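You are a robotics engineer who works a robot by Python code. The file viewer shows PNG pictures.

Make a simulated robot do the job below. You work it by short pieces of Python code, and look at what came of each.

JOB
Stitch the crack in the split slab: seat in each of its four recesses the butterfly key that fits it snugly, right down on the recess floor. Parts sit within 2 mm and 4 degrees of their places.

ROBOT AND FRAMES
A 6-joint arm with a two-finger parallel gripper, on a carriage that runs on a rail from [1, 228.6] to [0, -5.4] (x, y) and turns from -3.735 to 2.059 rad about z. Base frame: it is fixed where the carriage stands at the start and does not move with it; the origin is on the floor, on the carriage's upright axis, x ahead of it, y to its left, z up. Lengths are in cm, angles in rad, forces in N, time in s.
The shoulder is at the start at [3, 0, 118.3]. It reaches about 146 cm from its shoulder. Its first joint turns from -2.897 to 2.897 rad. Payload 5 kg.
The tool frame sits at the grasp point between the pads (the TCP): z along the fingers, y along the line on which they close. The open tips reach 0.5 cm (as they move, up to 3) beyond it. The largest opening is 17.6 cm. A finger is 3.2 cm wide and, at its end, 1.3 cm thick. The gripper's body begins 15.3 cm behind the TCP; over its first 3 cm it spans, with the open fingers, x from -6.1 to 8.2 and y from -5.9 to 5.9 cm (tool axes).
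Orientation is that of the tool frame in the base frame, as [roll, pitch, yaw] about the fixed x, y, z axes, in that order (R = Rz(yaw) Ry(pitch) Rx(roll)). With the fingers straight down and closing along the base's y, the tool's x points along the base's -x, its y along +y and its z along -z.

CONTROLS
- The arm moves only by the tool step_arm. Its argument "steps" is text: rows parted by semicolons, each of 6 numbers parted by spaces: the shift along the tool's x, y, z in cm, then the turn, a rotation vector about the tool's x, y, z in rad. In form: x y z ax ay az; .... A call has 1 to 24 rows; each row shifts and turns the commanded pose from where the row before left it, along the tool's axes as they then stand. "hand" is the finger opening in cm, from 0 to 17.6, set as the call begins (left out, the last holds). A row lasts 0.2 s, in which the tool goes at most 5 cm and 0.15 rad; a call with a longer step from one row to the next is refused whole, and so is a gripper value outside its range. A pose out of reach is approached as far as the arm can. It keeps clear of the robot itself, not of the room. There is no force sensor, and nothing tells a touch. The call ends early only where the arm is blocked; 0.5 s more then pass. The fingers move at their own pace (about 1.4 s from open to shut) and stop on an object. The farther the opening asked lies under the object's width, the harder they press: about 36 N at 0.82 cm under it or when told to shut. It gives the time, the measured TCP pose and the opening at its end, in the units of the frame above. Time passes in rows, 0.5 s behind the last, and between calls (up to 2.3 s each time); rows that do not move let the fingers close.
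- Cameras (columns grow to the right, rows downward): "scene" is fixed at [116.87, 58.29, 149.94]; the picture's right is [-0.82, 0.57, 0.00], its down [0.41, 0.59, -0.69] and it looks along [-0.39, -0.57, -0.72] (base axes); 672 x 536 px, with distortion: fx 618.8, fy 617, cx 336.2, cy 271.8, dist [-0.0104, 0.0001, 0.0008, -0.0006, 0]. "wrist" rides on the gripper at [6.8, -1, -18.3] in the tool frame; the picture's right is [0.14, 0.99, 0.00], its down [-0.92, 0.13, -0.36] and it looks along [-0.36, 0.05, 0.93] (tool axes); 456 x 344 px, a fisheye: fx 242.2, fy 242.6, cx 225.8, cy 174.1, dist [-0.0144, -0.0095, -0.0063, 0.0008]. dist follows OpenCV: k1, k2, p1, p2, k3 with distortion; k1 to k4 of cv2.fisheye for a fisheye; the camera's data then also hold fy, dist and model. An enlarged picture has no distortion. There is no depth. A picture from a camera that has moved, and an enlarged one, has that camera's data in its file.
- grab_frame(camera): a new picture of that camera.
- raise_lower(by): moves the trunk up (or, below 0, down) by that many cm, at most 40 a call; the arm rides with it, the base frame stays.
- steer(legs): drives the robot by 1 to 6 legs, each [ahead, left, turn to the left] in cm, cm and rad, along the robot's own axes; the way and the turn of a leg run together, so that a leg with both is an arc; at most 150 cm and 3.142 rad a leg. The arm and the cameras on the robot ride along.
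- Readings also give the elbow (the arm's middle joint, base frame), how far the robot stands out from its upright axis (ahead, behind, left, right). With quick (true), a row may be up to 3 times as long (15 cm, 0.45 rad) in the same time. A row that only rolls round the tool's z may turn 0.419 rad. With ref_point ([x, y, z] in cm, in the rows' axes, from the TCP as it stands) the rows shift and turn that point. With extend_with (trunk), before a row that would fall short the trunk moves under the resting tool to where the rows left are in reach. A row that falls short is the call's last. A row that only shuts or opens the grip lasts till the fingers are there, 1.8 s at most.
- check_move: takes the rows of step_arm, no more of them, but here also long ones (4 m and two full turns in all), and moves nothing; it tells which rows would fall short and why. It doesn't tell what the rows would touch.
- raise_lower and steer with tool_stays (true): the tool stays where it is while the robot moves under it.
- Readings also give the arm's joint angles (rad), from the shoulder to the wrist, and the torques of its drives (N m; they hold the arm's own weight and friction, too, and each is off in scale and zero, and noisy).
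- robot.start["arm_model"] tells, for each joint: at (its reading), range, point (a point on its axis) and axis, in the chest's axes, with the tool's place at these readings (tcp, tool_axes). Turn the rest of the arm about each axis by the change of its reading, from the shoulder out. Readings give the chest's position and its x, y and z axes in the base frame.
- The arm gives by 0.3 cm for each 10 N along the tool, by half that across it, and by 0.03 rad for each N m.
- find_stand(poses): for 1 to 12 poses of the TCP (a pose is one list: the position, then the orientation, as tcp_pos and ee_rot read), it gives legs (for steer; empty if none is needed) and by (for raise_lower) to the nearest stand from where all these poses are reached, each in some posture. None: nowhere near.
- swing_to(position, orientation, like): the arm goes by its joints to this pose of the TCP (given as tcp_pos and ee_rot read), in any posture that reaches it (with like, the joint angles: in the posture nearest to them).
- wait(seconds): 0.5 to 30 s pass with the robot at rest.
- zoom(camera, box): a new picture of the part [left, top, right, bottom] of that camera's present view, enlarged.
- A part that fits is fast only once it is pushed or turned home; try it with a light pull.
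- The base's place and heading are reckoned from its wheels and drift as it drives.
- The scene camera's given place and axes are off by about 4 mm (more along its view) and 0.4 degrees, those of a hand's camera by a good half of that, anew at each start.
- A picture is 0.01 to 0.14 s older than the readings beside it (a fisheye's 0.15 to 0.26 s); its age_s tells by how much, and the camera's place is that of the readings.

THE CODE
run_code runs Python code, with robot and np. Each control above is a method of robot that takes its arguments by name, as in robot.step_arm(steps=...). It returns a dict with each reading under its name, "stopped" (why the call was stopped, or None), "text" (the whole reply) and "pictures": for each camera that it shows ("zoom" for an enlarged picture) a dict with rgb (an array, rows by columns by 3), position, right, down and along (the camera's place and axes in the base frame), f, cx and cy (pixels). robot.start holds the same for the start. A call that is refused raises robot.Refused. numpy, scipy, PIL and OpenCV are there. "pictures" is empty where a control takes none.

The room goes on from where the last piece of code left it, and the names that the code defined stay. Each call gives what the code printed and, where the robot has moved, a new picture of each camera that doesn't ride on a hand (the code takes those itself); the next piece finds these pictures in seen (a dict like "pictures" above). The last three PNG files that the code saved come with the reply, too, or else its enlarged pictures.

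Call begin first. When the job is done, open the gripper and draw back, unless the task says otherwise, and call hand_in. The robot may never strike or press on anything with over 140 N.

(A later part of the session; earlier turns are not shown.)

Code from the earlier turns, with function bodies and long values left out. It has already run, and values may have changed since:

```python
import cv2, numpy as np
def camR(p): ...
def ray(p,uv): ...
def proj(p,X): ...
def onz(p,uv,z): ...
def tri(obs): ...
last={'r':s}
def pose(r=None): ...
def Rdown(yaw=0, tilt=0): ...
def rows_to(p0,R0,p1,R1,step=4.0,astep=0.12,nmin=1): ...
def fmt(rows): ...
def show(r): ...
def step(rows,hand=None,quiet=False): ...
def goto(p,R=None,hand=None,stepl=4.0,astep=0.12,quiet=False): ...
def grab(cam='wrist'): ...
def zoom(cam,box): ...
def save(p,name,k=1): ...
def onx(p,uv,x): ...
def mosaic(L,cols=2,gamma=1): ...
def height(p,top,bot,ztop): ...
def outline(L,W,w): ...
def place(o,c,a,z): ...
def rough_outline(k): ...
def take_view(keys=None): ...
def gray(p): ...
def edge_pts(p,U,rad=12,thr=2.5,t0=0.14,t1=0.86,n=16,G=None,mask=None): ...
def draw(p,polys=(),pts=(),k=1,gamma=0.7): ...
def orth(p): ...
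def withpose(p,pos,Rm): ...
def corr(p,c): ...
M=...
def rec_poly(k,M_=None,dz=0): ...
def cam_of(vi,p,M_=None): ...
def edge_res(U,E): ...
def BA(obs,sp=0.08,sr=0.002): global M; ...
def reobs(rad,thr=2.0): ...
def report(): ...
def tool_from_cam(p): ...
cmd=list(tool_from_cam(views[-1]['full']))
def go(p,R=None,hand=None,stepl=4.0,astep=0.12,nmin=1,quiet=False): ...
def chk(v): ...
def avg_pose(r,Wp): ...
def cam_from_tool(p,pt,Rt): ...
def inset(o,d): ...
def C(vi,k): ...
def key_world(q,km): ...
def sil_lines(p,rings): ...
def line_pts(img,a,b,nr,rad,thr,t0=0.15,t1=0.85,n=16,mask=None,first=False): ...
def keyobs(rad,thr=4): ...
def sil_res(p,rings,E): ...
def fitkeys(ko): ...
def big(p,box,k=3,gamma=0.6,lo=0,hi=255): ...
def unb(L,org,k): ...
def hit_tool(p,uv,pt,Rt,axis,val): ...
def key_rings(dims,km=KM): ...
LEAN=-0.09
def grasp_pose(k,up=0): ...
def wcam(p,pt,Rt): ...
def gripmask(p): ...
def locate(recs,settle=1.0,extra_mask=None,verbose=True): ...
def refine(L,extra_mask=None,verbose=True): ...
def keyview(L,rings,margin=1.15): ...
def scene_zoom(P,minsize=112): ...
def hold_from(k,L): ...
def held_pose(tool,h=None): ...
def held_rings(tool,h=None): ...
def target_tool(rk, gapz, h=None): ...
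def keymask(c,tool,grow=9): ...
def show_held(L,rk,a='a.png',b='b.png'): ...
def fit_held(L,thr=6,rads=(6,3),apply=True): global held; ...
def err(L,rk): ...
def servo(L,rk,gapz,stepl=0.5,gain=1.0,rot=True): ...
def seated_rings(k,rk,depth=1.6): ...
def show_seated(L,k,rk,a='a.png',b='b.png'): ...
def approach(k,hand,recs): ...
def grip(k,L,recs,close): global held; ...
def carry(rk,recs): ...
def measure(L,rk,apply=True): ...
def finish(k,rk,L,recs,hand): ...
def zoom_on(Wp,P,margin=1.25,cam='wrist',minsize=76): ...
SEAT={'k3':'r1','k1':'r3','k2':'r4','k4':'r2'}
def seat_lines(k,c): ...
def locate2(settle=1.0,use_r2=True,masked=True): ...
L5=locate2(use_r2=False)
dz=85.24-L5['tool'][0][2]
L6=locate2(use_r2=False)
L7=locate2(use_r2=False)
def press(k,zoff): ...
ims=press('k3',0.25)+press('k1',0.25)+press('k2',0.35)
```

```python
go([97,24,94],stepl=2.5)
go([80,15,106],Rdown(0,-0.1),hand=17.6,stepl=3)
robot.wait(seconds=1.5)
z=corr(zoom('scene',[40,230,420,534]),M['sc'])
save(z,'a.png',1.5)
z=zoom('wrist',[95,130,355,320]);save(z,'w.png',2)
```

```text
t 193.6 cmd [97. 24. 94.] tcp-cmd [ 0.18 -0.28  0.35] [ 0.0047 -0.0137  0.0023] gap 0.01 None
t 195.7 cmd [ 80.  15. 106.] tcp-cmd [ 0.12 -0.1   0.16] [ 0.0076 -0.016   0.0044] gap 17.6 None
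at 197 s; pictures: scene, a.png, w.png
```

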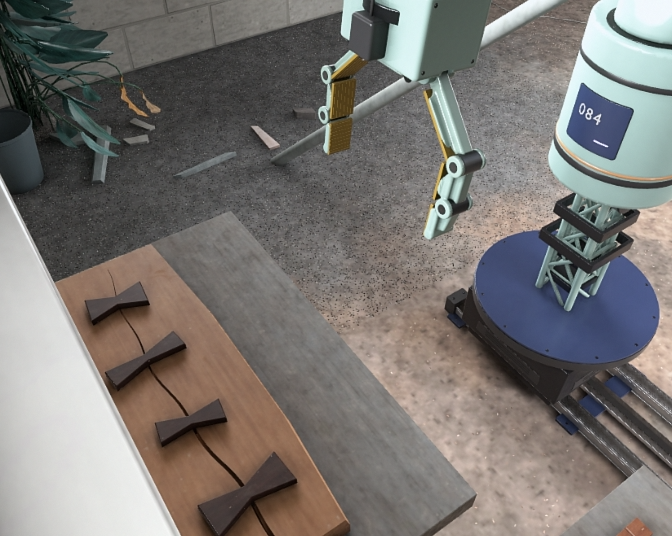

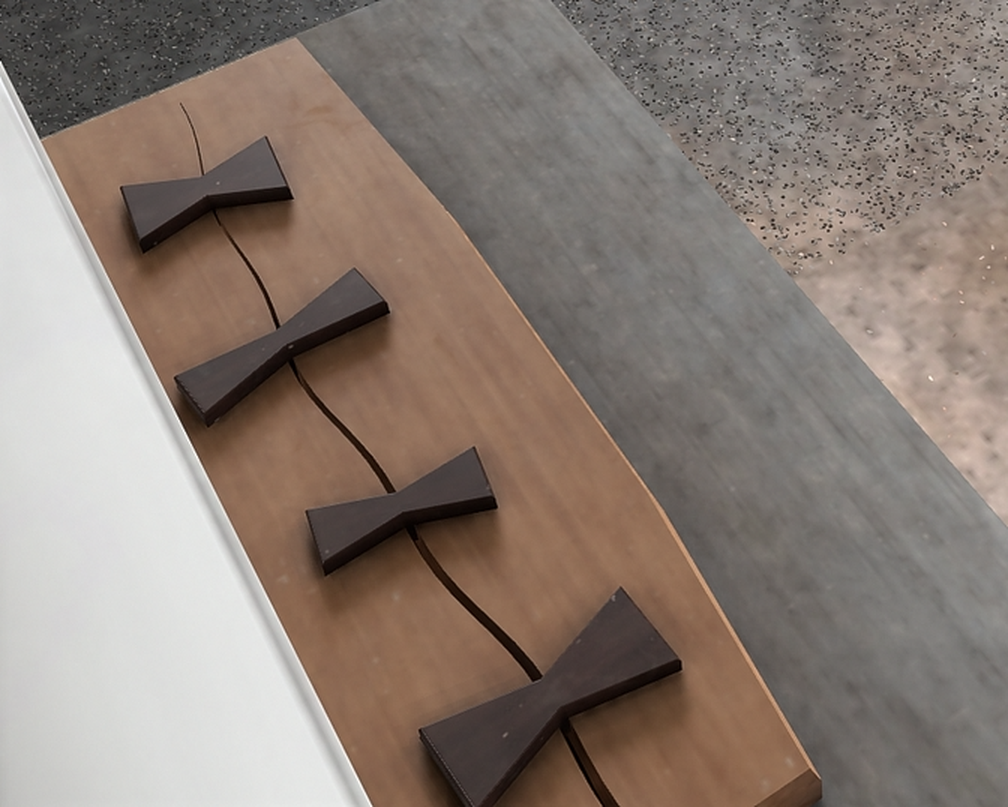

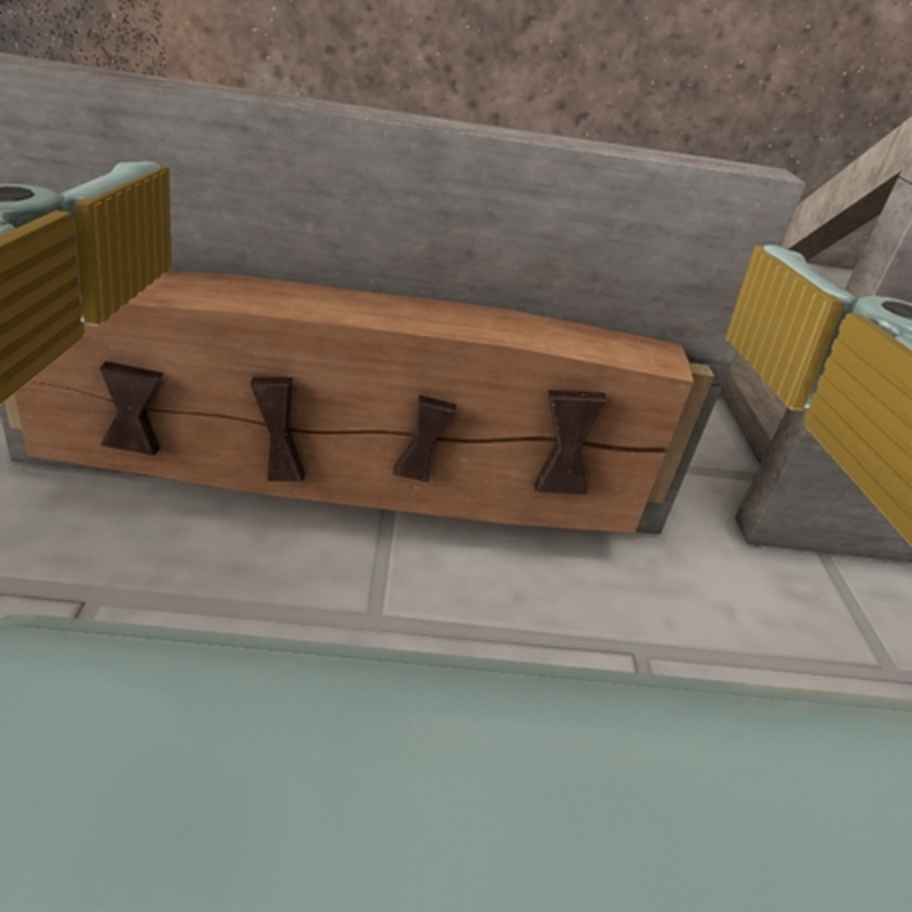

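Request:
hand_in()

```text
Handed in.
```

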